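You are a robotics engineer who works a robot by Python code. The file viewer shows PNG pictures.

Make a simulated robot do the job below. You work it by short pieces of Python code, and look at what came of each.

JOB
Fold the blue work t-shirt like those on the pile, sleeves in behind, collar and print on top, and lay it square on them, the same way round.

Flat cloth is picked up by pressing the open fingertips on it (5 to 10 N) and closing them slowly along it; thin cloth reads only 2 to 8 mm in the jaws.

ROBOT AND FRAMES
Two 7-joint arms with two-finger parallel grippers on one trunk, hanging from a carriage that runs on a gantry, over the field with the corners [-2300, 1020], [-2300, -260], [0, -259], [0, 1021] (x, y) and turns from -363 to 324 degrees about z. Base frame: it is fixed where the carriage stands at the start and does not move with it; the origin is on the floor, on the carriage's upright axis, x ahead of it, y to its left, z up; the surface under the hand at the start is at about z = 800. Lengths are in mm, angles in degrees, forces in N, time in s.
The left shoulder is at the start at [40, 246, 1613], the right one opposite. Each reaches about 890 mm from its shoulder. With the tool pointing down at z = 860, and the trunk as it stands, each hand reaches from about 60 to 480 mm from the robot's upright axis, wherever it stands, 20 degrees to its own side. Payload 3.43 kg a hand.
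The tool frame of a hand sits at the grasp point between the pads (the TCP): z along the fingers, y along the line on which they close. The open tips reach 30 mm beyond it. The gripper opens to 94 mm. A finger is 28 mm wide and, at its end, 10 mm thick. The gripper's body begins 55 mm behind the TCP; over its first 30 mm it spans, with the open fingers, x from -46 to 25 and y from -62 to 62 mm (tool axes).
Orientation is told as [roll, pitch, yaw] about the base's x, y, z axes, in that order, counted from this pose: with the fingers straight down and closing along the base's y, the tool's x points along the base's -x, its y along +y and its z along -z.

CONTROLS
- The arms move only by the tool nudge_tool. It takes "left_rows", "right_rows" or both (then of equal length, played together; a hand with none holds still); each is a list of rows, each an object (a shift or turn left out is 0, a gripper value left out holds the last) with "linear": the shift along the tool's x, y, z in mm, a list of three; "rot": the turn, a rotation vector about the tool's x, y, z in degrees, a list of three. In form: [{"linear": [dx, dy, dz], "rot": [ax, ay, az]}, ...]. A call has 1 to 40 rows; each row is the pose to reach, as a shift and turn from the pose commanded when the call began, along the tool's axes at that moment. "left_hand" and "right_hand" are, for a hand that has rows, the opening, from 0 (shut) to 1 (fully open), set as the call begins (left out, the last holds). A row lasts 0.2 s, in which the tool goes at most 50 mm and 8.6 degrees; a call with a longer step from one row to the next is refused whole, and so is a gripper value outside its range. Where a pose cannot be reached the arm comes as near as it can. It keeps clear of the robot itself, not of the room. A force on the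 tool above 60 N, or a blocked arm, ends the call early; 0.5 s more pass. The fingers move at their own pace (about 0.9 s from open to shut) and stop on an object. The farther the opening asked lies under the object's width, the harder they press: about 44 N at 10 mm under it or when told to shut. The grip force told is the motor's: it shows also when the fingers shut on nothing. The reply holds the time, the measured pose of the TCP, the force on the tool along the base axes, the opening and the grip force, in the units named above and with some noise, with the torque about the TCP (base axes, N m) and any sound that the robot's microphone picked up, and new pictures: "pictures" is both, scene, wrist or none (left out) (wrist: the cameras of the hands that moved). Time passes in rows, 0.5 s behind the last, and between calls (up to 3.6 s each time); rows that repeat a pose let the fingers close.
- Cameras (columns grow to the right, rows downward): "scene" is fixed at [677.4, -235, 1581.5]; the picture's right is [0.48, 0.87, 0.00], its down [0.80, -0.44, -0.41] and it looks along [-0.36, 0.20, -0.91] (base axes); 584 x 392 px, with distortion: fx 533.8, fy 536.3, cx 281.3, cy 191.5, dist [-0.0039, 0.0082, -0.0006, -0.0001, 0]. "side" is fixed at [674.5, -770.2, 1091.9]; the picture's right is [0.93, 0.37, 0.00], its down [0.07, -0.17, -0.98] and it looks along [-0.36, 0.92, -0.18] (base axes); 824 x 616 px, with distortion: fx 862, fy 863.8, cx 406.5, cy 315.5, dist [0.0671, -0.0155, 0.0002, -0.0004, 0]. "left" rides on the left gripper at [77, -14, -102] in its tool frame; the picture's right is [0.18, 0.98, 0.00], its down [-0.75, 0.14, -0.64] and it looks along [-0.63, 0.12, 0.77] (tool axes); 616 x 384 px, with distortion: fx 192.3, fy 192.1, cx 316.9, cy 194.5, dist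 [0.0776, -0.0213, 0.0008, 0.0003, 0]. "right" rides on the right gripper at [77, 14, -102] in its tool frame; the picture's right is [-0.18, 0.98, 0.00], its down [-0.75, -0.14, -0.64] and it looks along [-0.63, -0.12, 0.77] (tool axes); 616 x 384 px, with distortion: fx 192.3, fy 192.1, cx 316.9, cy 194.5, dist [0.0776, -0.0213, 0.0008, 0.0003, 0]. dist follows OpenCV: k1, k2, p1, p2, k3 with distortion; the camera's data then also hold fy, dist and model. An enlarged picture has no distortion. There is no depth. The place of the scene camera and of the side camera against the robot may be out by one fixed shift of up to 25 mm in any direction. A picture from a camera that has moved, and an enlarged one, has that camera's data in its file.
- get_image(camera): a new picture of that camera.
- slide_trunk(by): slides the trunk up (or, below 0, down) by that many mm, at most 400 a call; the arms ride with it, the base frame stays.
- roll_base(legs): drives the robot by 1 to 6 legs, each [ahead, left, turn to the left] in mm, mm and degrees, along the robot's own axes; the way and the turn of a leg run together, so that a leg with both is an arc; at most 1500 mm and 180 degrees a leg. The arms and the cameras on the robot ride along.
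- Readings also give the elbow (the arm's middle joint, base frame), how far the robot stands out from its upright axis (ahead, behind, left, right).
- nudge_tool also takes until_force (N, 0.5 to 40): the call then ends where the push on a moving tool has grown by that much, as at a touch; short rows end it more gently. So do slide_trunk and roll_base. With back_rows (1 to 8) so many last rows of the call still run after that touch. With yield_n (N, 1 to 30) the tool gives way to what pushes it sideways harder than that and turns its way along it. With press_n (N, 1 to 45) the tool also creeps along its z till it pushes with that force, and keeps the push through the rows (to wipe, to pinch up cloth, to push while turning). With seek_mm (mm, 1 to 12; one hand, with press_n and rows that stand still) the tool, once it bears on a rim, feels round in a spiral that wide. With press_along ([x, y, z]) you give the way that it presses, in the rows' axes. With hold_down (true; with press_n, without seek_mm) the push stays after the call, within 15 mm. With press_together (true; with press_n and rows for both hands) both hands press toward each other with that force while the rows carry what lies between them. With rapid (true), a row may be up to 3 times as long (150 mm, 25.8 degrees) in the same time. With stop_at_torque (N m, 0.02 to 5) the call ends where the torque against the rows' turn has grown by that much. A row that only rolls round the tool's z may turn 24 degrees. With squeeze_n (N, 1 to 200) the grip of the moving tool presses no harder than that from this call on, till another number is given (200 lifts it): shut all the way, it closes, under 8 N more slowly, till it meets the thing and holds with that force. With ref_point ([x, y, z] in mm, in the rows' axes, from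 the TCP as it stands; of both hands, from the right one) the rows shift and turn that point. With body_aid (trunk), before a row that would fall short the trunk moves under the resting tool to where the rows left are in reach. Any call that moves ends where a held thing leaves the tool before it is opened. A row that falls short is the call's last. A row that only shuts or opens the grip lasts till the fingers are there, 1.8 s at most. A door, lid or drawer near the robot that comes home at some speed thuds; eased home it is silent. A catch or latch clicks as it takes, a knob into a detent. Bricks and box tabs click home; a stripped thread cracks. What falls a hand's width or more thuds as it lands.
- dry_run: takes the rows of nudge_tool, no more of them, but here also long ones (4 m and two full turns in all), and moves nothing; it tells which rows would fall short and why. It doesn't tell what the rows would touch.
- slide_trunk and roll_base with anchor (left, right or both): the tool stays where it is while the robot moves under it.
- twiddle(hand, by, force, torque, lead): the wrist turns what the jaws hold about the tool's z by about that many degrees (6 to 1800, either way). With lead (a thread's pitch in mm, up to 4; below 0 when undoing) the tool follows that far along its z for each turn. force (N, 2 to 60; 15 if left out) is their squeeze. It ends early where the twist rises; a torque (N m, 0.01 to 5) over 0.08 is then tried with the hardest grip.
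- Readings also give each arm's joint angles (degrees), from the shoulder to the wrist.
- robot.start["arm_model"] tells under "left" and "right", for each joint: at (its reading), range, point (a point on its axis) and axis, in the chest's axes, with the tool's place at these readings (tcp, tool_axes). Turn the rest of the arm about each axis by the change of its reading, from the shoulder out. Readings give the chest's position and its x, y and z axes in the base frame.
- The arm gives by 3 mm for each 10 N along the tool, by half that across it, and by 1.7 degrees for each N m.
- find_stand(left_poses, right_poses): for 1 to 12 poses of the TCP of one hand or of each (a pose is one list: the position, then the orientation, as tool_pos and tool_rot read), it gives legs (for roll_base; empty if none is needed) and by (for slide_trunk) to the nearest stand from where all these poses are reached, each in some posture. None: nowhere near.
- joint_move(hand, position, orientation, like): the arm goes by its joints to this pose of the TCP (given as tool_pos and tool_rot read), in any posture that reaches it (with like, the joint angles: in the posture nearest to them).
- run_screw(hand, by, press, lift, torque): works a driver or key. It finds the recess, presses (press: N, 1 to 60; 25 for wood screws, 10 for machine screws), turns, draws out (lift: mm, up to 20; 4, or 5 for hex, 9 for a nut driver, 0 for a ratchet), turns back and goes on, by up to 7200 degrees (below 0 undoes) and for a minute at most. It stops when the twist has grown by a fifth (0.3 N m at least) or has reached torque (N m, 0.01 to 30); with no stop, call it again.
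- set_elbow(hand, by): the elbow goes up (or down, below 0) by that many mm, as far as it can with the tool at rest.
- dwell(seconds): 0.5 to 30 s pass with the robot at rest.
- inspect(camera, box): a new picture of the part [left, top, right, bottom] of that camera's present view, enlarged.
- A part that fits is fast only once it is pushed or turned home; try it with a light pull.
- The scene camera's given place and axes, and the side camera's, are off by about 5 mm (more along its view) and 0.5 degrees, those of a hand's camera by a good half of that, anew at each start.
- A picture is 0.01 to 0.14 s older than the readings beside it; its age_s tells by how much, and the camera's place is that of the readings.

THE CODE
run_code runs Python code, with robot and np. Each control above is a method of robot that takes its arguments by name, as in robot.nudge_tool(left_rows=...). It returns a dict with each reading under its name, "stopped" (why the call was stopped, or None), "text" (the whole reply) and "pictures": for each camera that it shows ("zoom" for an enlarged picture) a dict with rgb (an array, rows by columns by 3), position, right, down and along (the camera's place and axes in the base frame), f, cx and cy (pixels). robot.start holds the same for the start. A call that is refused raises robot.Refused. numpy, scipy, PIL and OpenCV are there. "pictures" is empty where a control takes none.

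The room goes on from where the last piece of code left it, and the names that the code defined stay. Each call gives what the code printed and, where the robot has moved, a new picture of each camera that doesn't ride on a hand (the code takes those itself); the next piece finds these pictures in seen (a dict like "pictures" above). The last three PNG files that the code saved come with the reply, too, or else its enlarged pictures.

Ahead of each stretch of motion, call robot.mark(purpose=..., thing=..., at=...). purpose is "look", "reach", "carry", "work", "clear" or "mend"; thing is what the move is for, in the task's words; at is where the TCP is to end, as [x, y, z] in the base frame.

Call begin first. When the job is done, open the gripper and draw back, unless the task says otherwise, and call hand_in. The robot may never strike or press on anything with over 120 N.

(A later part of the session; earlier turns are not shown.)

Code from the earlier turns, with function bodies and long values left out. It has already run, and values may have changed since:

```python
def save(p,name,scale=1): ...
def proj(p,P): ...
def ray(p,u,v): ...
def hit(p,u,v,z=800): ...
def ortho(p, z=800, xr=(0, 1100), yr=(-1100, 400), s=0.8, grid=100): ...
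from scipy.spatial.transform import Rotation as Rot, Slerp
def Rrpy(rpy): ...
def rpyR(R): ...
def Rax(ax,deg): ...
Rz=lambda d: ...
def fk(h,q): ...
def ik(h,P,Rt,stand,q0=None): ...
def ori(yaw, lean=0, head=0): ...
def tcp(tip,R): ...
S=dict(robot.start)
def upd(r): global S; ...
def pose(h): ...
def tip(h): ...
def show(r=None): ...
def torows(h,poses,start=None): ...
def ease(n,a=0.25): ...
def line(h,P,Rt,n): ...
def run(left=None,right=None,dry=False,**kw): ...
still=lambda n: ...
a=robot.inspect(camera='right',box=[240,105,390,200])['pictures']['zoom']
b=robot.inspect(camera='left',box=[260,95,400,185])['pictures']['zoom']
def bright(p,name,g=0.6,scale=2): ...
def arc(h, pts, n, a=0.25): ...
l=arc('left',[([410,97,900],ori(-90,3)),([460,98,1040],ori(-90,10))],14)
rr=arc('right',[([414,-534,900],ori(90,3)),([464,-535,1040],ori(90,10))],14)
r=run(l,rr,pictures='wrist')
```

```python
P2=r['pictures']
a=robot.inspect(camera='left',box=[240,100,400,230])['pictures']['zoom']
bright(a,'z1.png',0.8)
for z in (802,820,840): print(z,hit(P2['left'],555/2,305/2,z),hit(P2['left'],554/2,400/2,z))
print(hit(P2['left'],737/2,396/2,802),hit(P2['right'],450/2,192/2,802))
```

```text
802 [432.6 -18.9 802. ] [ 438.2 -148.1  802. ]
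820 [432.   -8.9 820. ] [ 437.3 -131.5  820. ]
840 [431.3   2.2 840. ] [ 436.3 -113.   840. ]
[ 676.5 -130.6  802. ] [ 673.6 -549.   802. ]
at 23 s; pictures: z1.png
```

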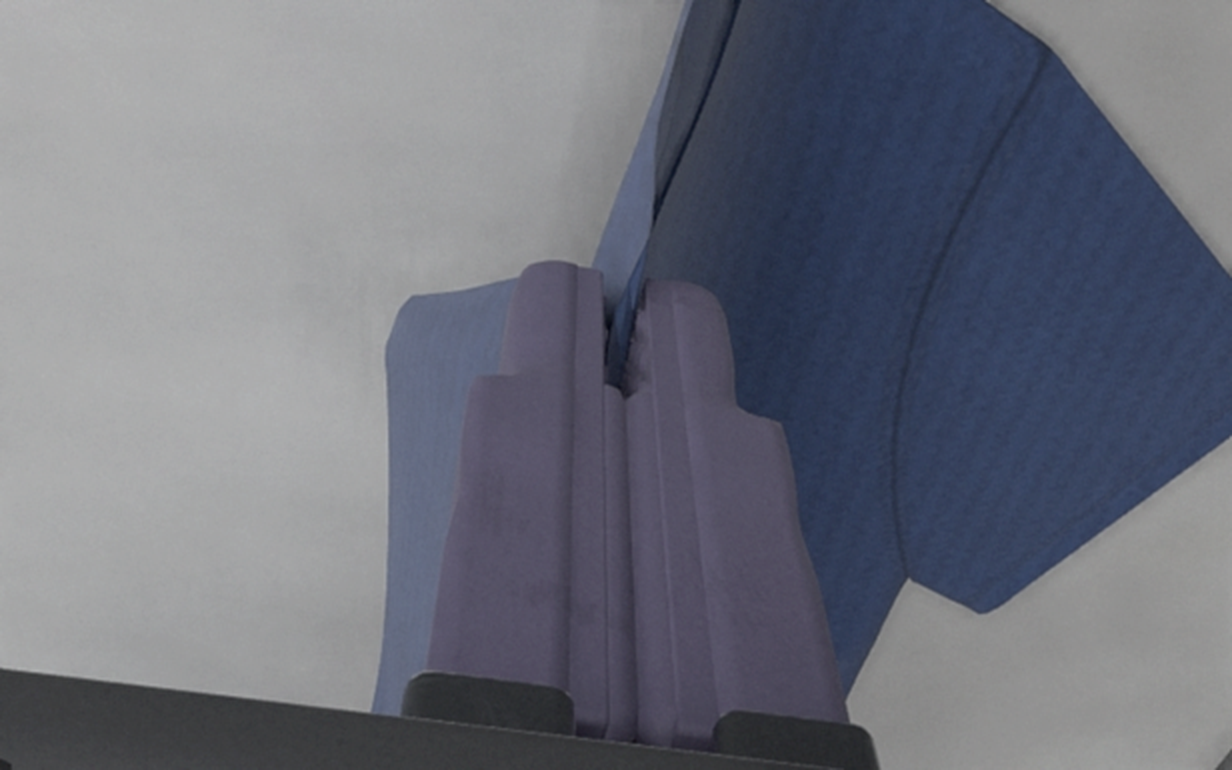

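```python
print(robot.dry_run(left_rows=still(1),right_rows=still(1))['text'])
def both(pts,n,a=0.25,dxr=4,yl=98,yr=-535):
    l=arc('left',[([x,yl,z],ori(-90,le)) for x,z,le in pts],n,a)
    rr=arc('right',[([x+dxr,yr,z],ori(90,le)) for x,z,le in pts],n,a)
    return l,rr
l,rr=both([(490,1030,20),(450,1010,24),(410,990,27),(365,945,30)],14)
run(l,rr,dry=True)
for p,R in l: print(p+30*R[:,2])
```

```text
every row is in reach
left hand would fall short: row 9, 11, 12, 13, 14 (row 9: the arm would meet the robot's body; short by 17.0 mm and 1.0 degrees; another posture of the arm reaches the last pose; with body_aid the robot looks for a place from which the rows are in reach)
right hand would fall short: row 9, 11, 12, 13, 14 (row 9: the arm would meet the robot's body; short by 16.0 mm and 1.0 degrees; another posture of the arm reaches the last pose; with body_aid the robot looks for a place from which the rows are in reach)
[ 459.7   98.4 1027.4]
[ 471.6   98.3 1028.8]
[ 485.4   98.1 1029.9]
[ 488.8   98.  1029.4]
[ 473.7   98.  1021.9]
[ 453.3   98.  1011.7]
[ 436.9   98.  1003.9]
[420.6  98.  996.2]
[405.9  98.  987.1]
[392.3  98.  976.1]
[379.7  98.  963.5]
[371.3  98.  953.5]
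[366.5  98.  947.2]
[365.  98. 945.]
at 23 s; pictures: scene, side
```

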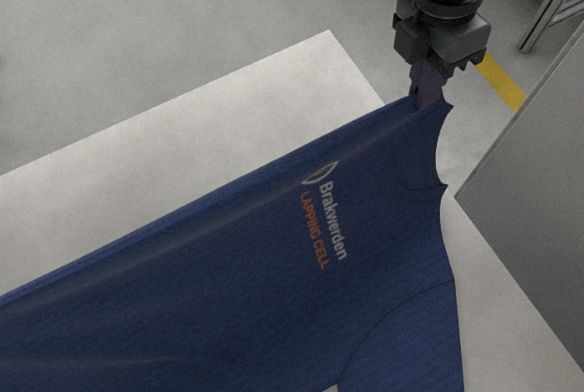

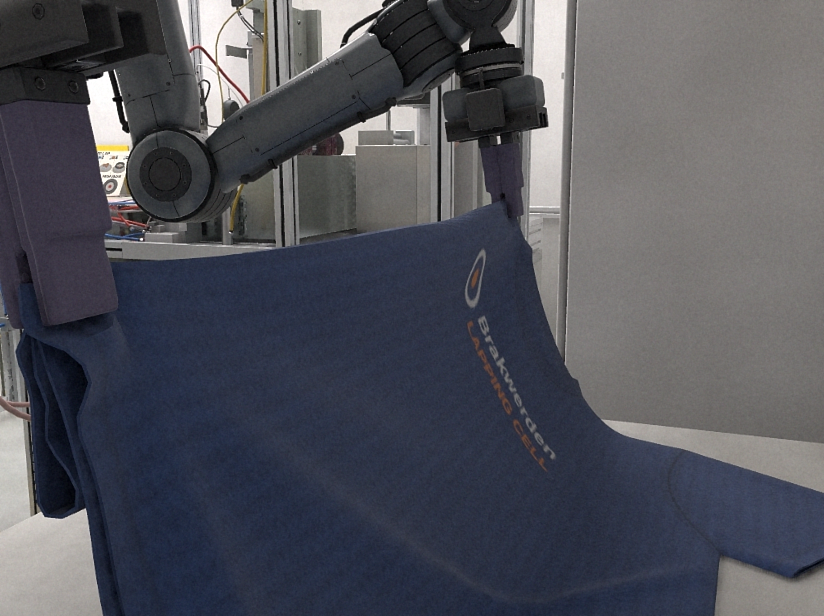

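```python
for bx in(0,-100,-150):
    print(bx);q=S['left_joint angles']
    for x,z,le in [(490,1030,20),(450,1010,24),(420,996,26),(406,987,27),(365,945,30),(290,870,33),(235,812,35),(495,802,0),(380,930,0),(250,1030,10),(330,985,-5),(420,880,-15),(480,812,-20)]:
        Rt=ori(-90,le);q,e,a_,el=ik('left',tcp([x,98,z],Rt),Rt,(bx,-220,0,1400),q);print('  ',x,z,le,q.round(),round(e),round(a_),el.round())
```

```text
0
   490 1030 20 [   6.   -4.   15.  118.   -3. -104. -102.] 0 0 [ 107.    8. 1067.]
   450 1010 24 [  -3.  -10.   18.  125.   -4.  -96. -107.] 0 0 [  52.  -22. 1064.]
   420 996 26 [  -9.  -15.   21.  129.   -4.  -91. -111.] 0 0 [  18.  -53. 1070.]
   406 987 27 [ -11.  -19.   23.  130.   -5.  -88. -115.] 0 0 [   5.  -73. 1077.]
   365 945 30 [-14. -21.  40. 129. -63. -73. -70.] 0 0 [ -16.  -76. 1081.]
   290 870 33 [-35. -21.  33. 125. -38. -50. -90.] 0 0 [-123.  -79. 1121.]
   235 812 35 [-42. -21.  33. 116. -34. -35. -97.] 0 0 [-155.  -79. 1142.]
   495 802 0 [ 12.   4.  10.  74. -17. -86. -84.] 0 0 [ 142.   53. 1077.]
   380 930 0 [  -4.   -7.   19.  115.  -17. -110.  -94.] 0 0 [  47.   -7. 1062.]
   250 1030 10 [ -16.  -21.   29.  142.  -12. -113. -114.] 39 3 [ -21.  -81. 1083.]
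   330 985 -5 [ -13.   -2.   12.  127.   -0. -113. -102.] 25 6 [  -8.   22. 1063.]
   420 880 -15 [   8.    3.    7.   90.   -0. -113.  -98.] 1 0 [ 118.   49. 1070.]
   480 812 -20 [  24.    5.    5.   57.    0. -101.  -97.] 0 0 [ 205.   56. 1104.]
-100
   490 1030 20 [ 21.  -0.  11.  98.  -3. -99. -99.] 0 0 [  88.   31. 1094.]
   450 1010 24 [  11.   -3.   14.  107.   -3.  -94. -101.] 0 0 [  36.   13. 1074.]
   420 996 26 [   5.   -6.   16.  112.   -4.  -91. -103.] 0 0 [  -0.   -3. 1066.]
   406 987 27 [   2.   -8.   17.  114.   -5.  -88. -104.] 0 0 [ -18.  -12. 1065.]
   365 945 30 [  -6.  -15.   23.  117.   -9.  -78. -108.] 0 0 [ -68.  -51. 1069.]
   290 870 33 [ -19.  -21.   31.  116.  -25.  -60. -103.] 0 0 [-137.  -80. 1086.]
   235 812 35 [ -26.  -21.   33.  110.  -28.  -45. -103.] 0 0 [-180.  -79. 1100.]
   495 802 0 [ 34.   5.   5.  42.  -5. -76. -92.] 0 0 [ 154.   59. 1137.]
   380 930 0 [  10.    0.   11.   97.   -6. -107.  -96.] 0 0 [  32.   35. 1073.]
   250 1030 10 [ -11.   -6.   15.  136.   -0. -113. -107.] 7 2 [ -95.   -2. 1063.]
   330 985 -5 [   4.    2.    9.  109.   -0. -113. -100.] 26 5 [  -3.   41. 1065.]
   420 880 -15 [  26.    5.    5.   65.    0. -107.  -97.] 0 0 [ 117.   56. 1111.]
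   480 812 -20 [ 53.   6.   2.  10.   0. -81. -96.] 18 2 [ 227.   60. 1221.]
-150
   490 1030 20 [ 28.   1.  10.  86.  -2. -95. -98.] 0 0 [  78.   39. 1117.]
   450 1010 24 [ 19.  -1.  12.  97.  -3. -91. -99.] 0 0 [  27.   26. 1089.]
   420 996 26 [  12.   -3.   14.  103.   -4.  -89. -101.] 0 0 [  -9.   14. 1076.]
   406 987 27 [   9.   -5.   15.  105.   -4.  -87. -102.] 0 0 [ -26.    7. 1071.]
   365 945 30 [   0.  -10.   19.  109.   -7.  -78. -104.] 0 0 [ -80.  -20. 1064.]
   290 870 33 [ -13.  -17.   26.  110.  -17.  -62. -105.] 0 0 [-154.  -57. 1073.]
   235 812 35 [ -20.  -19.   30.  106.  -22.  -48. -105.] 0 0 [-195.  -67. 1084.]
   495 802 0 [ 53.   5.   4.  10.   0. -62. -97.] 11 1 [ 176.   60. 1220.]
   380 930 0 [  68.    0.   41.    4.   76.  -48. -170.] 63 10 [ 212.   48. 1293.]
   250 1030 10 [  69.    1.   12.    4.   82.  -79. -170.] 198 26 [ 217.   40. 1307.]
   330 985 -5 [  67.   -0.   10.    4.   82.  -80. -170.] 95 13 [ 215.   30. 1298.]
   420 880 -15 [  60.   -0.   13.    9.   61.  -76. -153.] 0 0 [ 197.   30. 1254.]
   480 812 -20 [ 55.   5.   1.  10.   0. -79. -95.] 49 6 [ 183.   58. 1230.]
at 23 s; pictures: none, as the robot has not moved
```

```python
r=upd(robot.roll_base(legs=[[-100,0,0]],anchor='both'));show()
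l,rr=both([(485,1030,20),(450,1011,24),(410,990,27),(365,945,30),(290,870,33),(235,812,35)],22)
run(l,rr,dry=True)
```

```text
t 26.1 stopped None base [-98.6, -219.9, -0.0] chest [-100.1, -220.4, 1399.6]
  left tcp [451.0, 99.3, 1056.9] tip [ 455.7   99.2 1027.3] rot [9.0, -0.2, -89.9] F [-1.8, -1.6, -1.1] w 3.6 gF 44.5 q [  22.    1.   11.   97.   -4. -110.  -97.] el [96.0, 38.0, 1097.0]
  right tcp [456.5, -533.5, 1063.7] tip [ 461.7 -533.4 1034.2] rot [-10.0, -0.2, 89.7] F [0.2, 0.9, -1.2] w 3.5 gF 43.7 q [  23.    2.    8.   97.   -0. -110.  -98.] el [98.0, -481.0, 1099.0]
every row is in reach
at 27 s; pictures: scene, side
```

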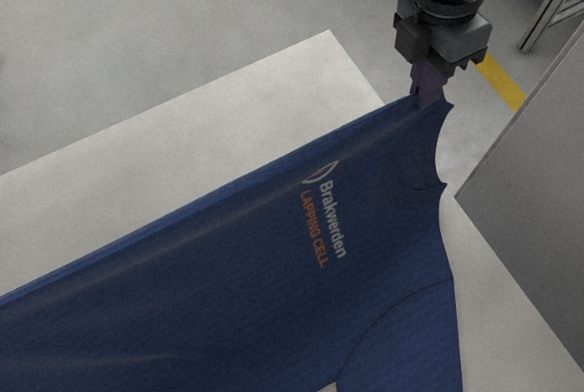

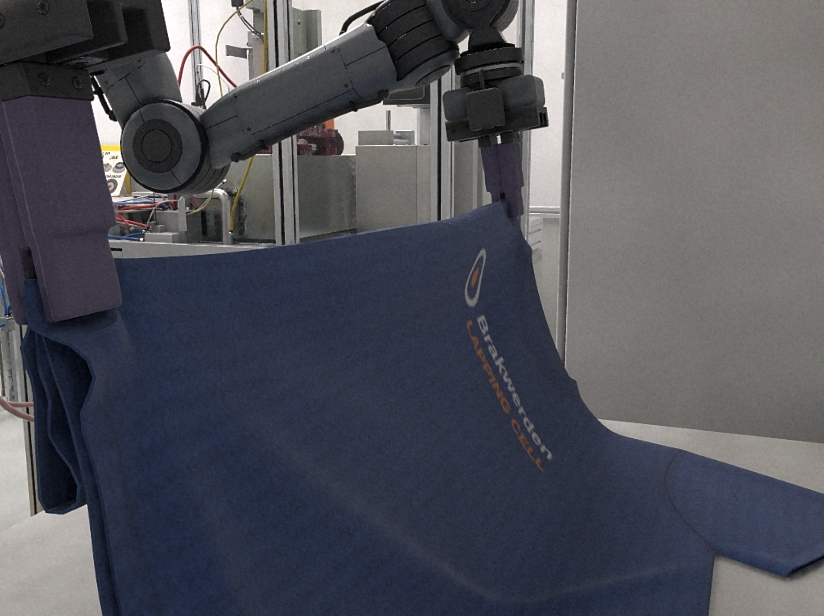

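```python
l,rr=both([(485,1030,20),(450,1011,24),(410,990,27),(365,945,30),(335,915,31)],16,yl=99,yr=-536)
r=run(l,rr,pictures='wrist');show()
P3=r['pictures']
bright(P3['left'],'l.png',0.8);bright(P3['right'],'r.png',0.7)
```

```text
t 33.1 stopped None base [-98.7, -219.8, -0.0] chest [-100.4, -220.3, 1400.1]
  left tcp [319.7, 98.8, 940.2] tip [335.1  98.7 914.5] rot [30.9, -0.1, -90.1] F [0.6, -2.5, 0.9] w 3.6 gF 44.0 q [-14.  -3.  22. 116. -38. -68. -72.] el [-116.0, 17.0, 1064.0]
  right tcp [323.5, -535.2, 940.6] tip [ 338.9 -535.3  914.8] rot [-30.8, 0.2, 90.1] F [0.8, 2.9, -1.4] w 3.5 gF 44.3 q [-14.  -4.  20. 116. -34. -69. -75.] el [-114.0, -456.0, 1064.0]
at 34 s; pictures: scene, side, l.png, r.png
```

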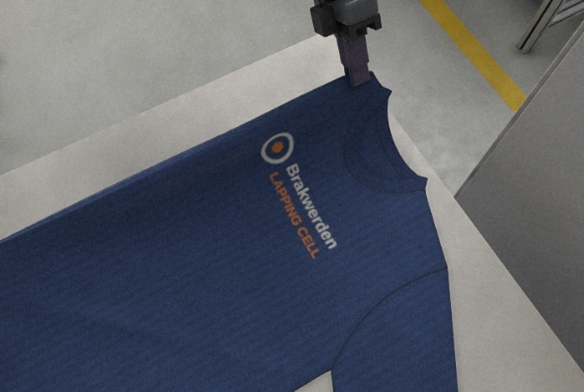

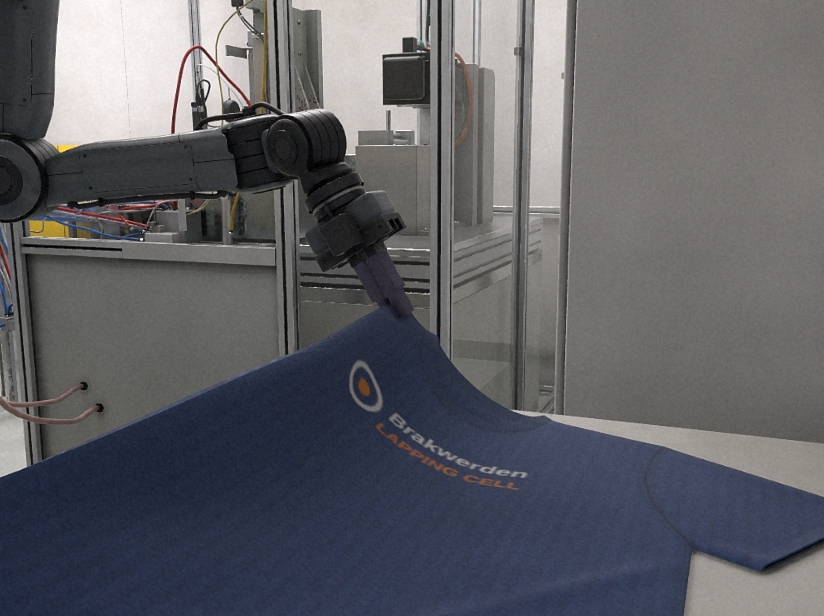

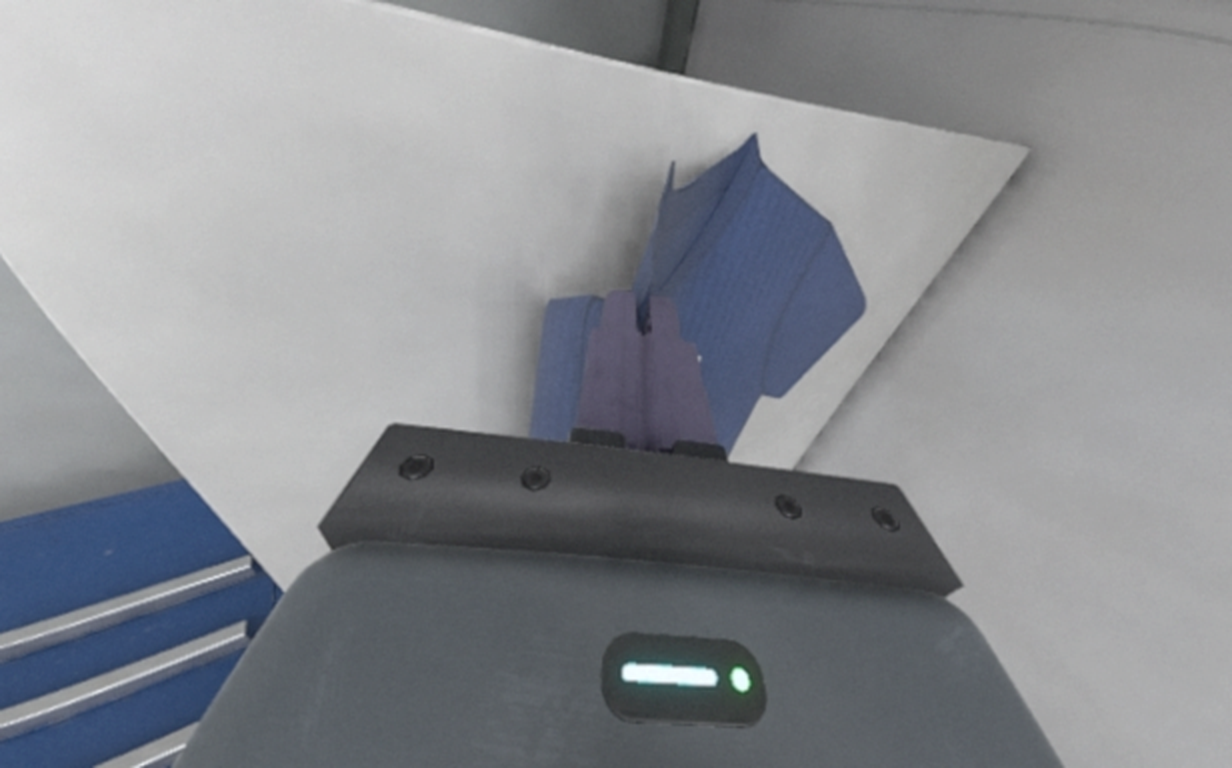

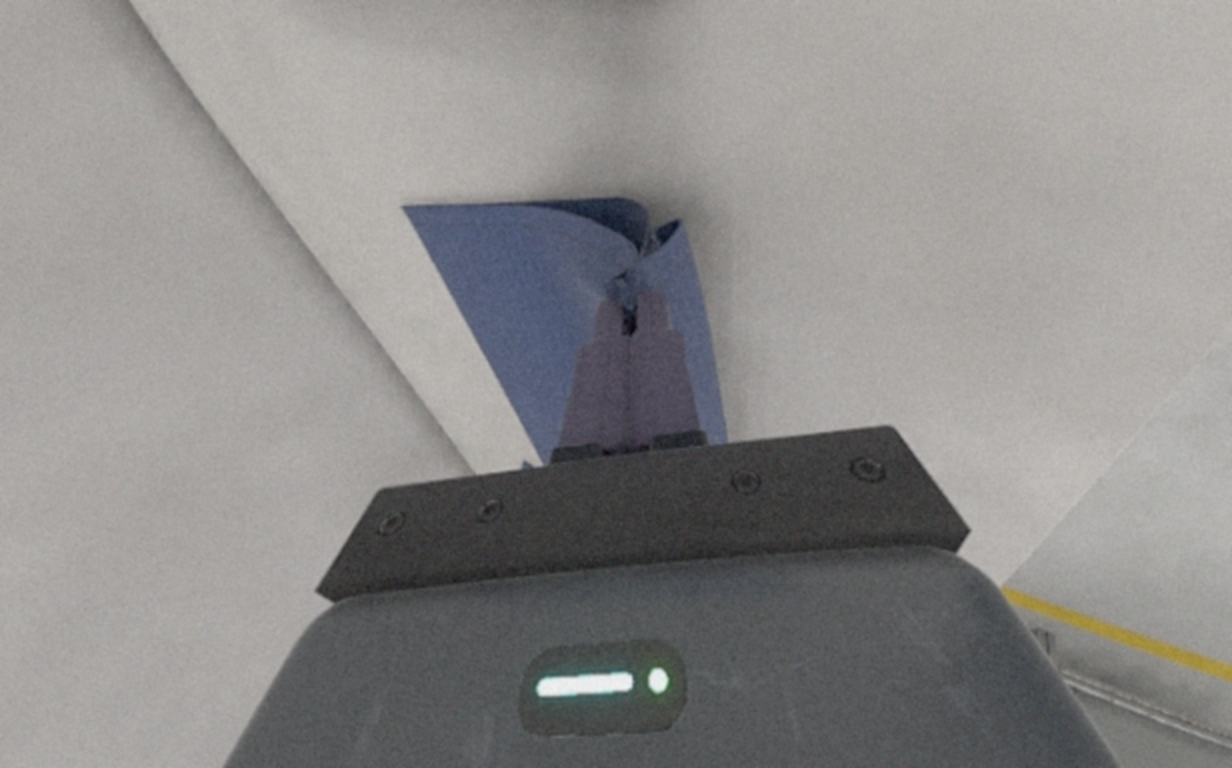

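```python
l,rr=both([(300,886,34),(262,848,38),(235,826,41),(218,818,42)],13,yl=99,yr=-536)
d=run(l,rr,dry=True)
if 'every row' in d['text']:
    r=run(l,rr,pictures='wrist');show()
    P3=r['pictures']
    bright(P3['left'],'l.png',0.8);bright(P3['right'],'r.png',0.7)
```

```text
every row is in reach
t 36.6 stopped None base [-98.7, -219.9, -0.0] chest [-100.3, -220.4, 1399.9]
  left tcp [198.1, 99.0, 840.5] tip [218.1  99.2 818.1] rot [41.7, 0.1, -89.6] F [0.6, -1.4, 0.4] w 3.6 gF 44.3 q [-39.  -3.  16. 112. -18. -30. -86.] el [-252.0, 19.0, 1119.0]
  right tcp [202.3, -536.0, 839.8] tip [ 222.4 -536.   817.5] rot [-42.0, 0.0, 89.9] F [0.5, 3.1, -2.1] w 3.5 gF 43.9 q [-38.  -4.  17. 111. -19. -30. -87.] el [-247.0, -452.0, 1116.0]
at 37 s; pictures: scene, side, l.png, r.png
```

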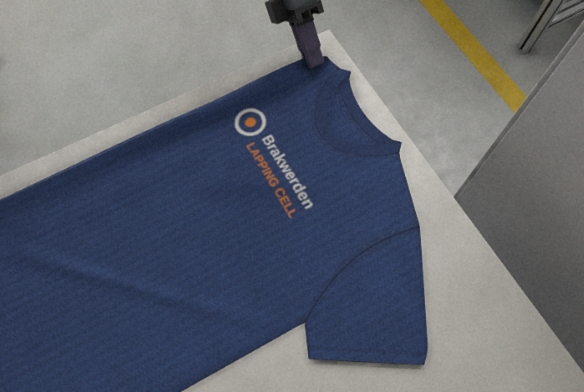

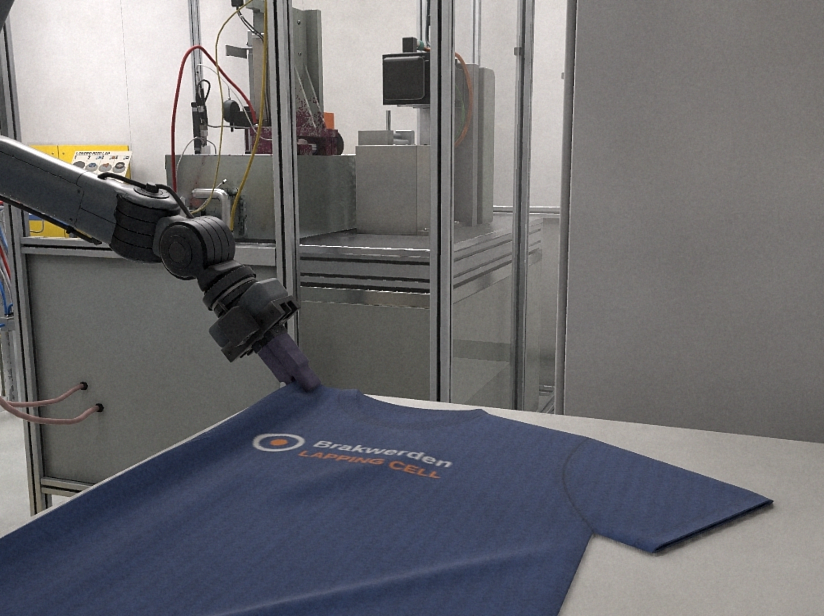

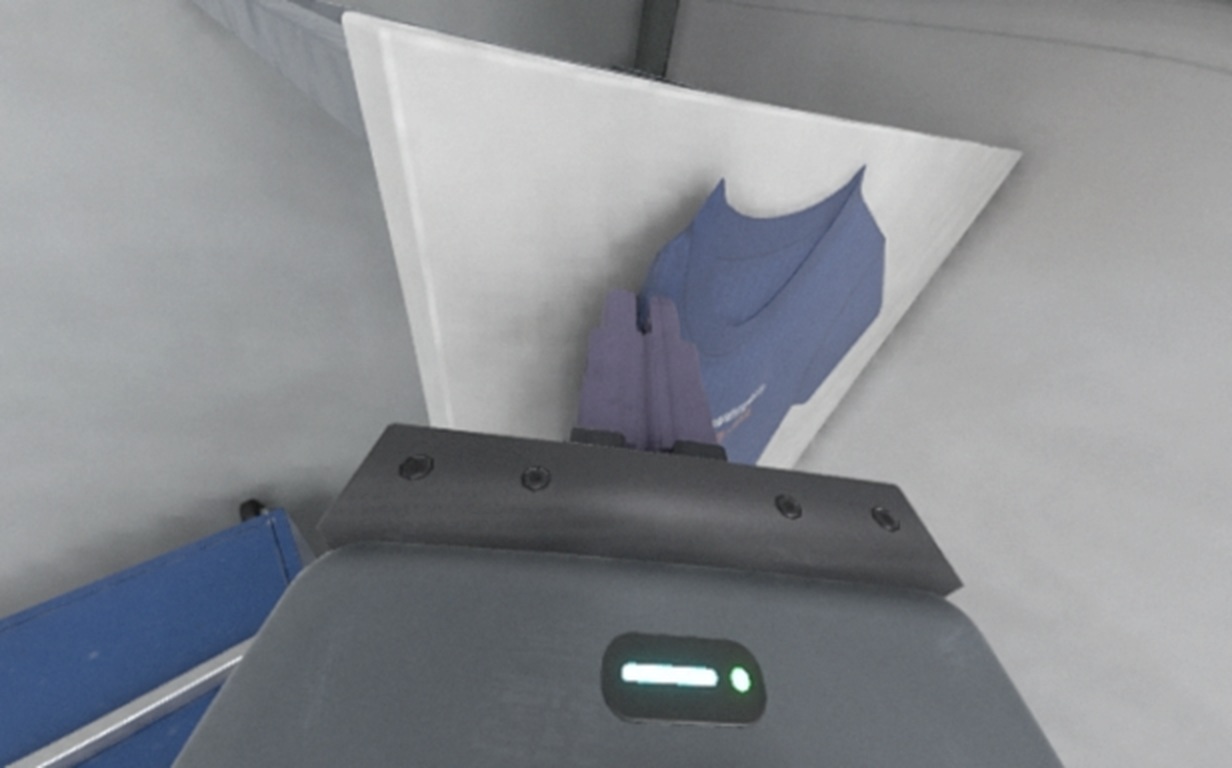

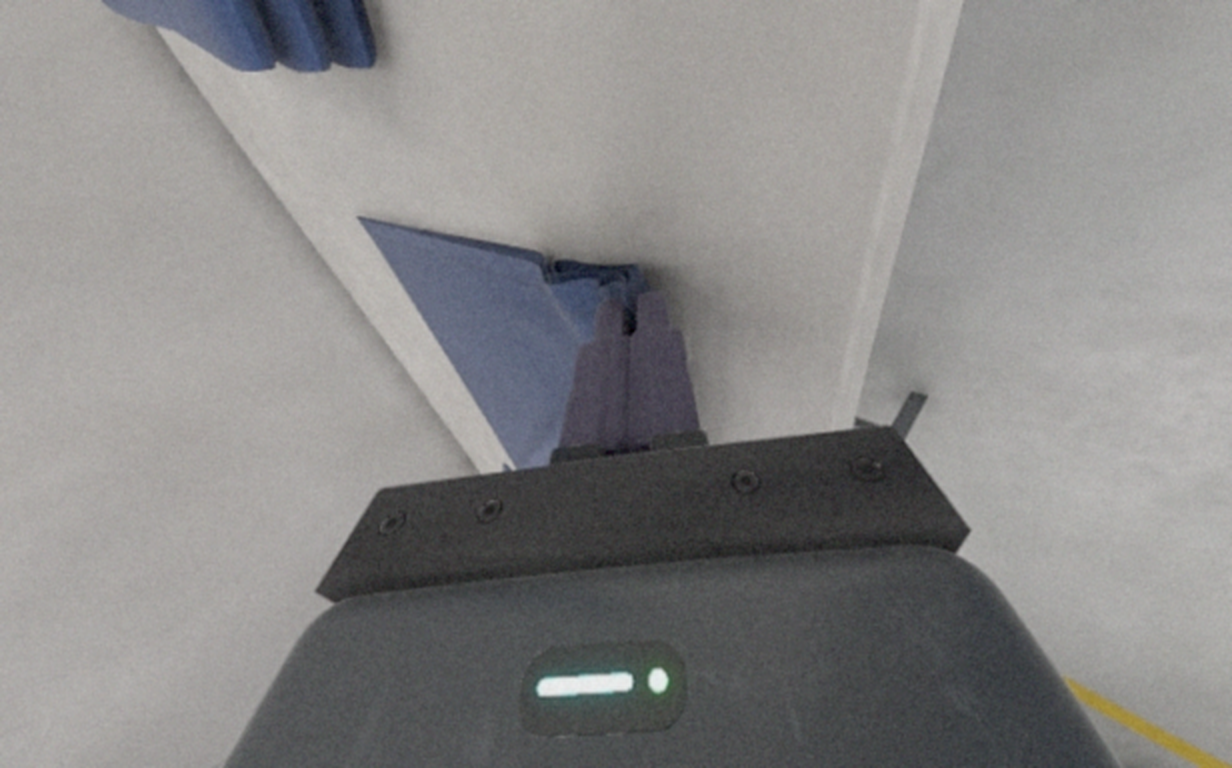

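```python
a=robot.inspect(camera='right',box=[240,105,360,180])['pictures']['zoom']
bright(a,'z1.png',0.6)
def fixed(cam,pics=None):
    p=dict((pics or seen)[cam]);p['position']=np.array(p['position'])+OFF[cam];return p
OFF=dict(scene=np.array([21.,2,0]),side=np.array([14.,-20,0]))
ortho(fixed('scene'),z=804,xr=(100,850),yr=(-600,250),s=1.4,grid=50).save('o1.png')
print(hit(P3['right'],358/2,216/2,802))
```

```text
[ 579.2 -548.6  802. ]
at 37 s; pictures: z1.png, o1.png
```

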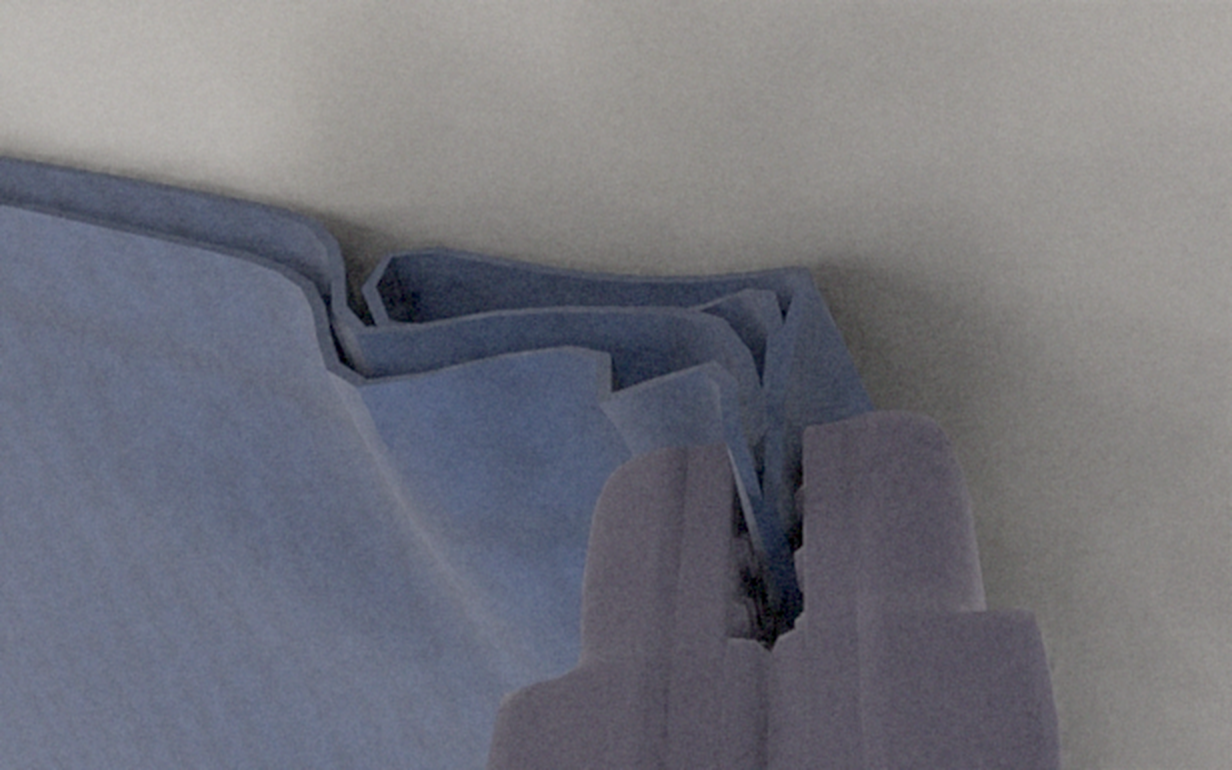

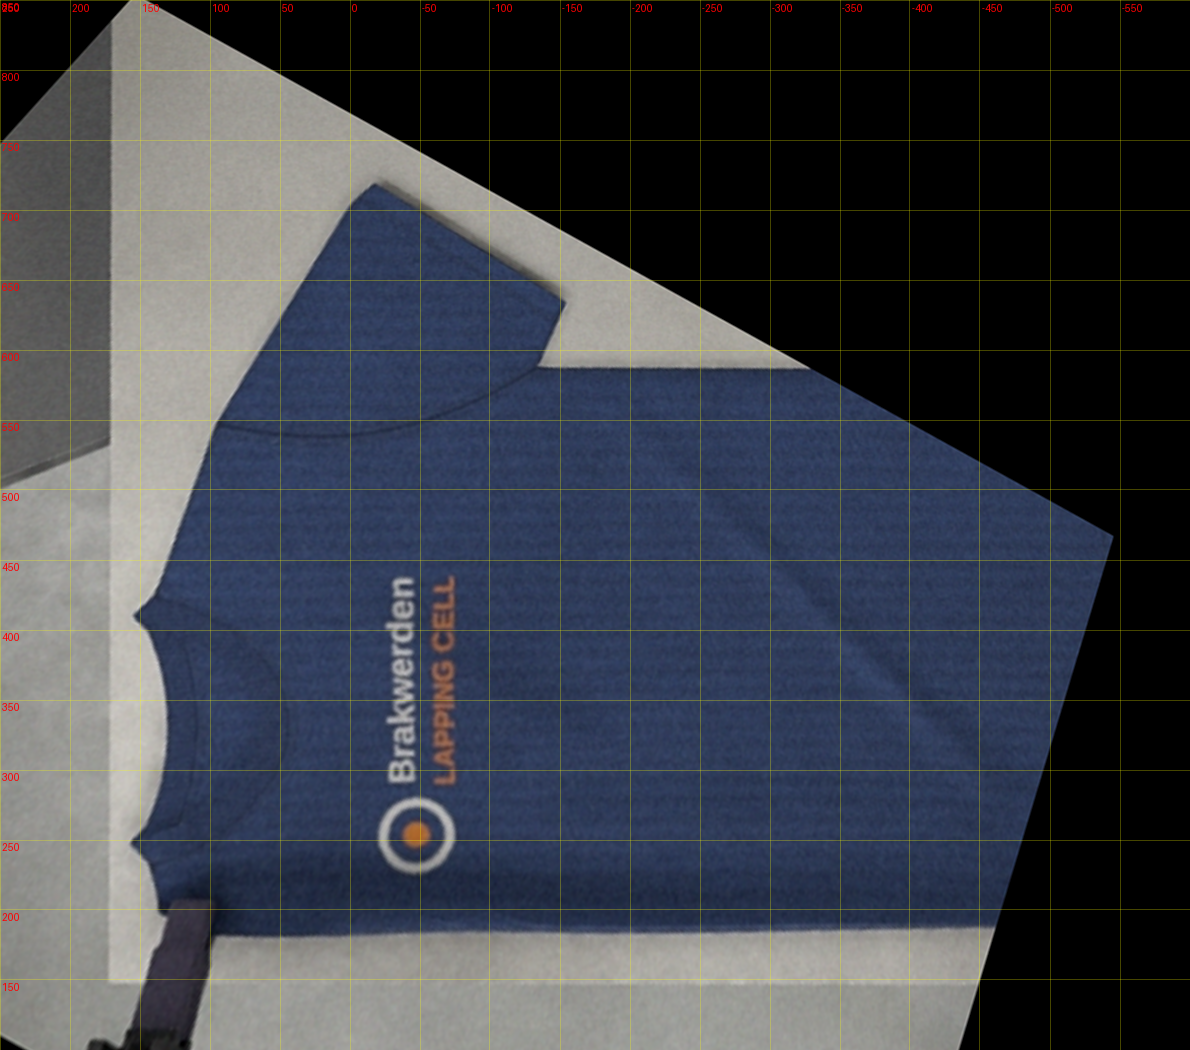

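```python
robot.mark(purpose='clear',thing='blue t-shirt, near fold',at=[170,99,880])
rows=still(3)+[dict(linear=[0,0,-z]) for z in(8,22,38,50)]
r=upd(robot.nudge_tool(left_rows=rows,right_rows=rows,left_hand=0.22,right_hand=0.22,squeeze_n=200));show()
robot.mark(purpose='reach',thing='blue t-shirt, far side at shoulder and hem',at=[477,95,832])
l,rr=both([(230,895,30),(360,905,12),(470,865,0)],14,dxr=1,yl=96,yr=-531)
d=run(l,rr,dry=True)
r=run(l,rr,left_hand=0.64,right_hand=0.64,pictures='wrist');show()
P4=r['pictures']
ortho(P4['left'],z=804,xr=(100,800),yr=(-200,250),s=1.6,grid=50).save('o1.png')
ortho(P4['right'],z=804,xr=(100,800),yr=(-700,-250),s=1.6,grid=50).save('o2.png')
bright(P4['right'],'r.png',0.7)
```

```text
t 39.0 stopped None base [-98.7, -219.9, -0.0] chest [-100.3, -220.4, 1399.4]
  left tcp [164.1, 98.1, 877.8] tip [184.2  98.2 855.5] rot [42.1, -0.1, -89.7] F [0.4, -1.4, -1.3] w 20.7 gF 0.0 q [-47.  -4.  18. 121. -21. -30. -83.] el [-287.0, 12.0, 1146.0]
  right tcp [168.4, -536.2, 877.0] tip [ 188.6 -536.1  854.8] rot [-42.2, -0.4, 89.9] F [1.9, 0.8, -1.4] w 20.5 gF 0.0 q [-46.  -4.  19. 120. -22. -30. -83.] el [-284.0, -450.0, 1142.9]
every row is in reach
t 42.2 stopped None base [-98.7, -219.9, -0.0] chest [-100.6, -220.3, 1399.2]
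  left tcp [469.3, 96.7, 894.9] tip [469.3  96.8 864.9] rot [0.0, 0.1, -90.1] F [-1.0, -1.1, 0.4] w 59.7 gF 0.0 q [ 29.   7.  11.  59. -47. -89. -56.] el [130.0, 75.0, 1121.0]
  right tcp [470.3, -531.0, 894.6] tip [ 470.4 -531.1  864.6] rot [-0.1, 0.1, 90.2] F [-0.4, -0.2, -0.5] w 60.5 gF 0.1 q [ 28.   6.  11.  61. -41. -90. -62.] el [125.0, -508.0, 1117.0]
at 42 s; pictures: scene, side, o1.png, o2.png, r.png
```

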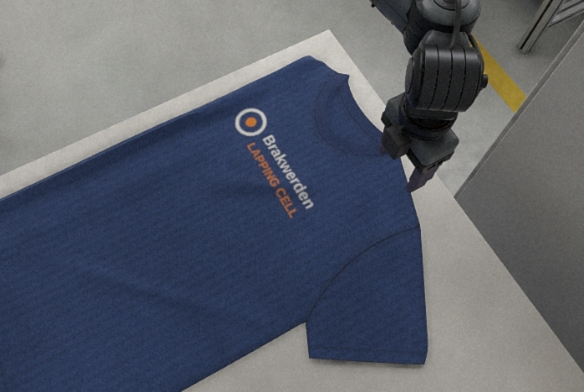

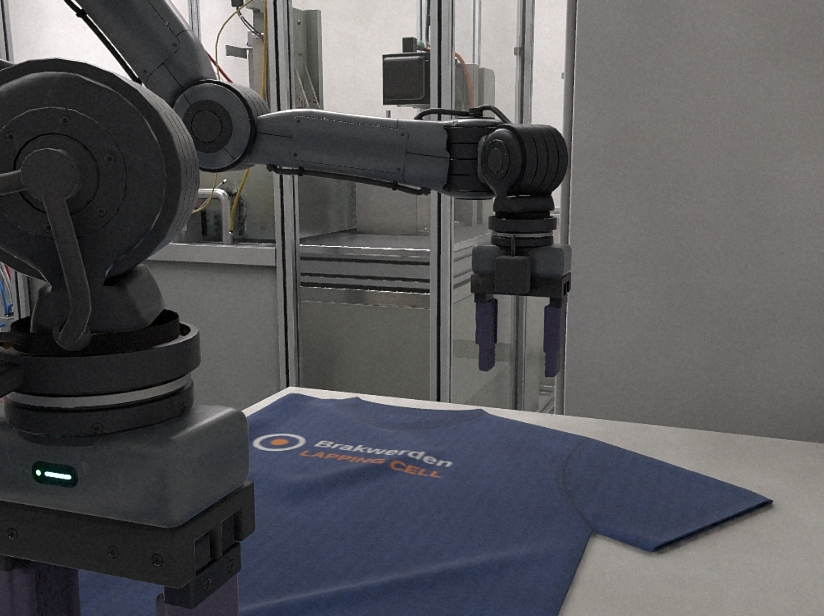

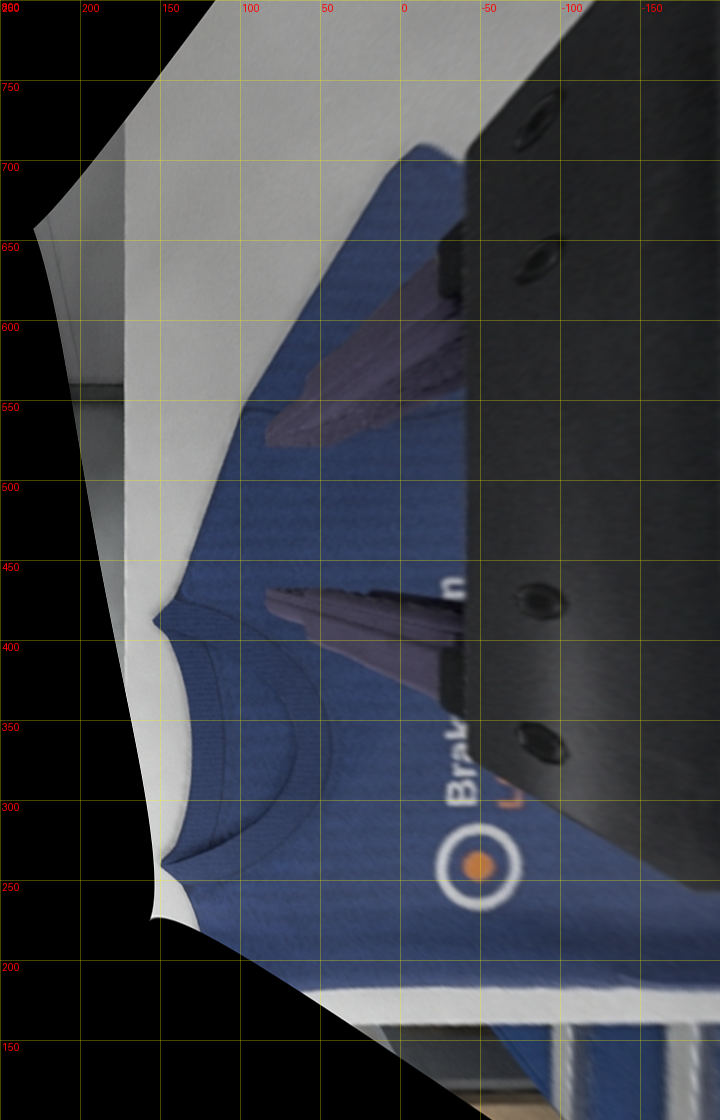

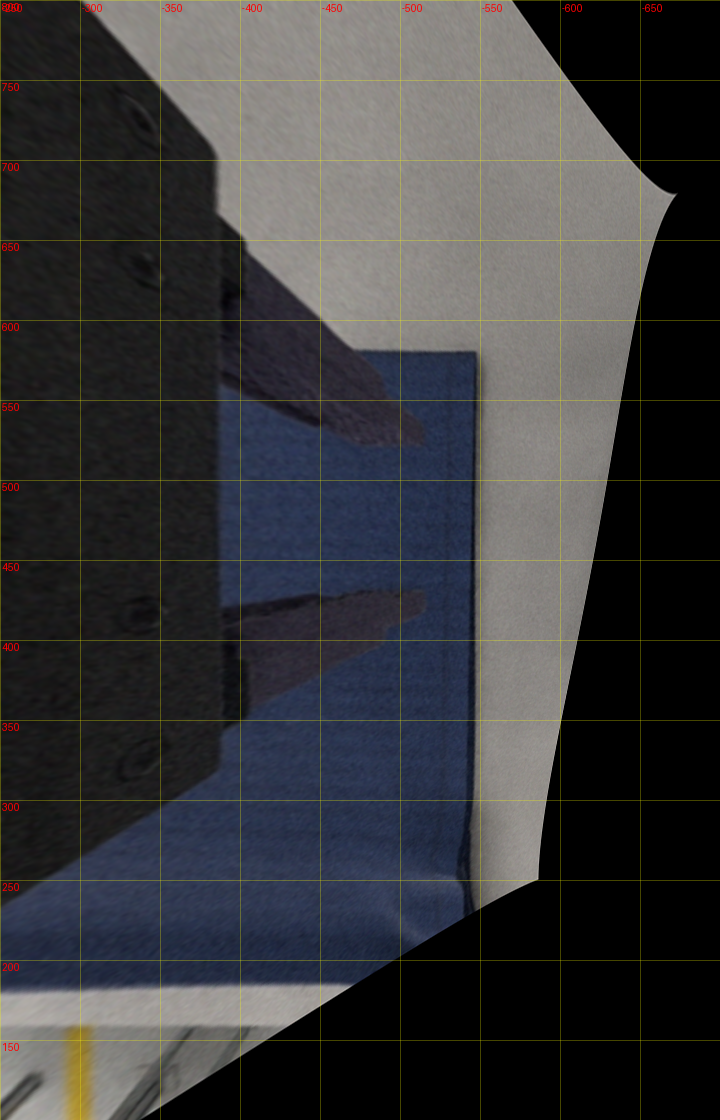

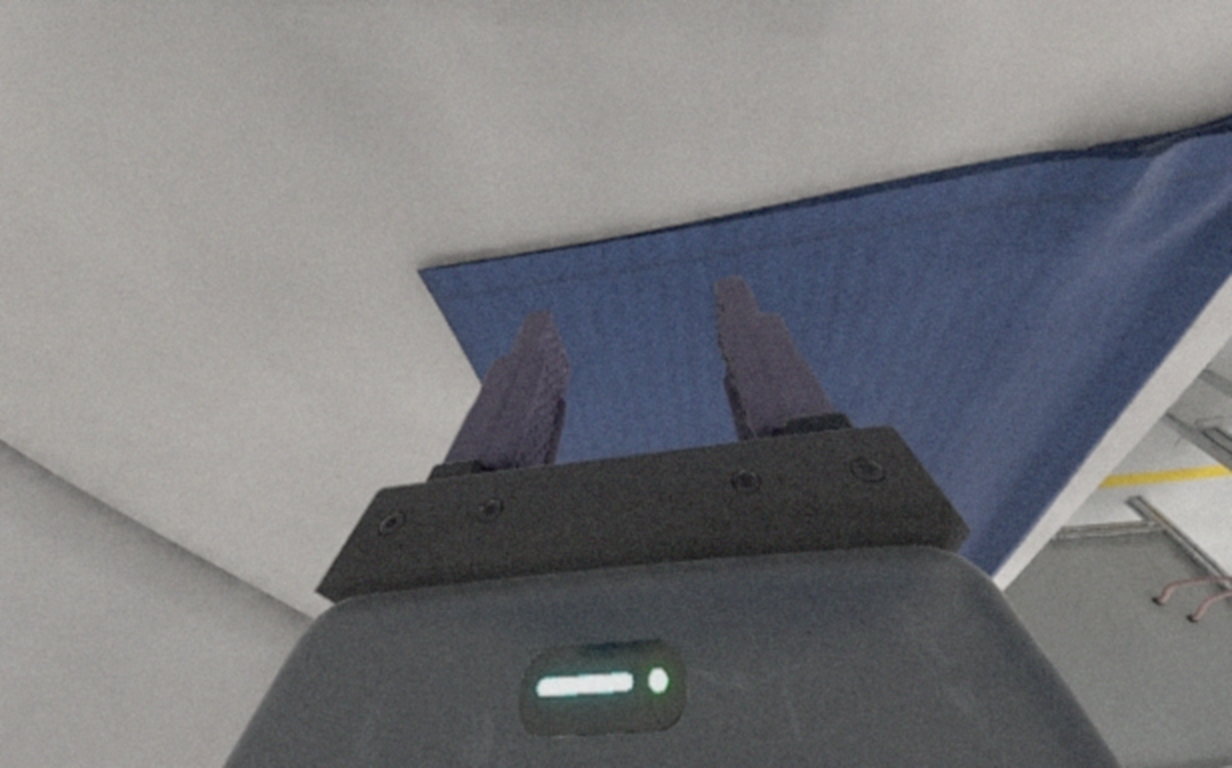

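```python
path=[(474,802,0),(405,882,0),(315,972,0),(230,1030,-3),(275,1008,-8),(365,915,-20),(465,816,-28)]
for bx,cz in[(0,1470),(0,1500),(0,1520),(-40,1470)]:
    print(bx,cz);q=np.array([20,15,-5,60,-10,-90,-80.])
    for x,z,le in path:
        Rt=ori(-90,le);q0=q.copy();q0[1]=10
        q,e,a_,el=ik('left',tcp([x,100,z],Rt),Rt,(bx,-220,0,cz),q0);print('  ',x,z,le,q.round(),round(e),round(a_),el.round())
```

```text
0 1470
   474 802 0 [ 12.   6.   7.  63. -16. -74. -83.] 0 0 [ 138.   64. 1146.]
   405 882 0 [ -3.  -1.  16.  93. -19. -91. -86.] 0 0 [  54.   29. 1130.]
   315 972 0 [ -15.  -11.   22.  121.  -17. -104.  -97.] 0 0 [ -18.  -25. 1139.]
   230 1030 -3 [ -26.  -13.   21.  138.   -8. -112. -107.] 0 0 [ -80.  -40. 1158.]
   275 1008 -8 [ -20.   -3.   14.  127.   -0. -113. -104.] 9 2 [ -48.   16. 1141.]
   365 915 -20 [   2.    4.    7.   91.    2. -113. -100.] 0 0 [  81.   51. 1133.]
   465 816 -28 [ 43.   6.   2.  11.   0. -82. -96.] 1 0 [ 294.   62. 1246.]
0 1500
   474 802 0 [ 14.   7.   5.  54. -15. -68. -83.] 0 0 [ 152.   69. 1182.]
   405 882 0 [ -2.   1.  14.  88. -19. -85. -84.] 0 0 [  56.   39. 1160.]
   315 972 0 [-16. -10.  22. 117. -19. -99. -94.] 0 0 [ -23.  -20. 1169.]
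   230 1030 -3 [ -27.  -15.   23.  134.  -12. -107. -105.] 0 0 [ -82.  -49. 1192.]
   275 1008 -8 [ -19.   -5.   16.  123.   -5. -112. -102.] 0 0 [ -39.    4. 1170.]
   365 915 -20 [   2.    3.    9.   86.   -3. -108.  -97.] 0 0 [  84.   47. 1163.]
   465 816 -28 [ 42.   6.   2.  10.   0. -78. -96.] 16 2 [ 288.   61. 1269.]
0 1520
   474 802 0 [ 17.   7.   3.  47. -13. -64. -83.] 0 0 [ 165.   70. 1207.]
   405 882 0 [ -2.   2.  13.  84. -19. -82. -84.] 0 0 [  59.   46. 1181.]
   315 972 0 [-16.  -9.  21. 114. -20. -96. -93.] 0 0 [ -25.  -14. 1189.]
   230 1030 -3 [ -27.  -15.   24.  131.  -14. -104. -104.] 0 0 [ -84.  -51. 1213.]
   275 1008 -8 [ -19.   -6.   17.  120.   -8. -108. -100.] 0 0 [ -40.   -0. 1191.]
   365 915 -20 [   3.    3.    9.   82.   -5. -105.  -95.] 0 0 [  87.   46. 1184.]
   465 816 -28 [ 40.   6.   2.  10.   0. -76. -96.] 26 3 [ 283.   60. 1284.]
-40 1470
   474 802 0 [ 20.   7.   5.  51. -14. -71. -84.] 0 0 [ 144.   68. 1165.]
   405 882 0 [  4.   1.  14.  86. -18. -90. -86.] 0 0 [  52.   39. 1134.]
   315 972 0 [  -9.   -8.   20.  115.  -17. -105.  -95.] 0 0 [ -23.   -9. 1132.]
   230 1030 -3 [ -22.   -5.   15.  133.   -0. -113. -106.] 4 1 [ -97.    2. 1145.]
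   275 1008 -8 [ -14.   -1.   12.  122.   -0. -113. -102.] 12 3 [ -51.   25. 1134.]
   365 915 -20 [   9.    4.    6.   83.    1. -112.  -99.] 0 0 [  81.   54. 1141.]
   465 816 -28 [ 46.   6.   2.  10.   0. -81. -96.] 23 3 [ 263.   60. 1256.]
at 42 s; pictures: none, as the robot has not moved
```

```python
r=upd(robot.roll_base(legs=[[100,0,0]],anchor='both'))
r=upd(robot.slide_trunk(by=90,anchor='both'));show()
l=line('left',[474,100,837],ori(-90),5);rr=line('right',[474,-527,837],ori(90),5)
r=run(l,rr);show()
r=upd(robot.nudge_tool(left_rows=still(6),right_rows=still(6),press_n=7));show()
if min(S['left_contact_force'][2],S['right_contact_force'][2])>4.5:
    r=upd(robot.nudge_tool(left_rows=still(8),right_rows=still(8),left_hand=0,right_hand=0,press_n=7,squeeze_n=7.5,pictures='wrist'));show()
    a=robot.inspect(camera='right',box=[240,105,390,200])['pictures']['zoom']
    bright(a,'z1.png')
    bright(r['pictures']['left'],'l.png',0.8)
    sc=robot.get_image(camera='scene')['pictures']
    ortho(fixed('scene',sc),z=806,xr=(100,850),yr=(-600,250),s=1.4,grid=50).save('o1.png')
```

```text
t 46.6 stopped None base [-0.0, -220.1, 0.4] chest [-2.1, -220.3, 1487.8]
  left tcp [467.5, 97.4, 894.4] tip [467.5  97.5 864.4] rot [0.0, 0.1, -89.9] F [-0.5, -1.1, 0.0] w 59.7 gF 0.1 q [ 12.  10.   7.  69. -47. -79. -53.] el [135.0, 90.0, 1168.0]
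  right tcp [469.6, -529.5, 894.8] tip [ 469.7 -529.6  864.8] rot [-0.2, 0.2, 90.4] F [0.3, -0.7, 1.5] w 60.5 gF 0.1 q [ 11.   8.   8.  71. -42. -80. -58.] el [132.0, -520.0, 1165.0]
t 48.0 stopped None base [-0.0, -220.1, 0.4] chest [-2.0, -220.2, 1487.9]
  left tcp [474.7, 101.1, 837.2] tip [474.8 101.2 807.2] rot [0.1, 0.1, -89.9] F [-0.1, -2.2, 0.6] w 59.7 gF 0.1 q [ 16.  14.  -4.  54. -37. -66. -56.] el [160.0, 106.0, 1181.0]
  right tcp [474.2, -527.1, 837.2] tip [ 474.3 -527.2  807.2] rot [-0.1, 0.1, 89.8] F [-0.8, 0.7, -0.1] w 60.5 gF 0.0 q [ 15.  12.  -2.  56. -33. -68. -60.] el [154.0, -534.0, 1175.0]
t 49.3 stopped None base [-0.0, -220.1, 0.4] chest [-1.9, -220.3, 1487.9]
  left tcp [474.9, 100.6, 832.4] tip [474.8 100.7 802.4] rot [-0.1, 0.1, -89.9] F [-1.9, -1.9, 7.4] w 59.7 gF 0.1 q [ 17.  14.  -4.  53. -36. -65. -57.] el [163.0, 106.0, 1182.0]
  right tcp [474.8, -527.3, 832.8] tip [ 474.9 -527.4  802.8] rot [-0.1, 0.2, 89.9] F [-1.7, 0.7, 6.2] w 60.5 gF 0.0 q [ 15.  12.  -3.  55. -32. -67. -60.] el [156.0, -535.0, 1176.0]
t 55.9 stopped None base [-0.0, -220.1, 0.4] chest [-1.8, -220.1, 1487.9]
  left tcp [475.8, 100.6, 832.4] tip [475.9 100.6 802.4] rot [0.1, 0.0, -90.0] F [-1.4, -1.5, 7.8] w 6.2 gF 16.0 q [ 17.  14.  -4.  53. -36. -64. -57.] el [163.0, 106.0, 1182.0]
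  right tcp [475.3, -527.0, 833.0] tip [ 475.4 -527.   803. ] rot [-0.1, 0.0, 89.9] F [-0.3, 2.4, 5.3] w 4.4 gF 9.4 q [ 15.  12.  -3.  55. -32. -67. -60.] el [157.0, -535.0, 1176.0]
at 56 s; pictures: scene, side, z1.png, l.png, o1.png
```

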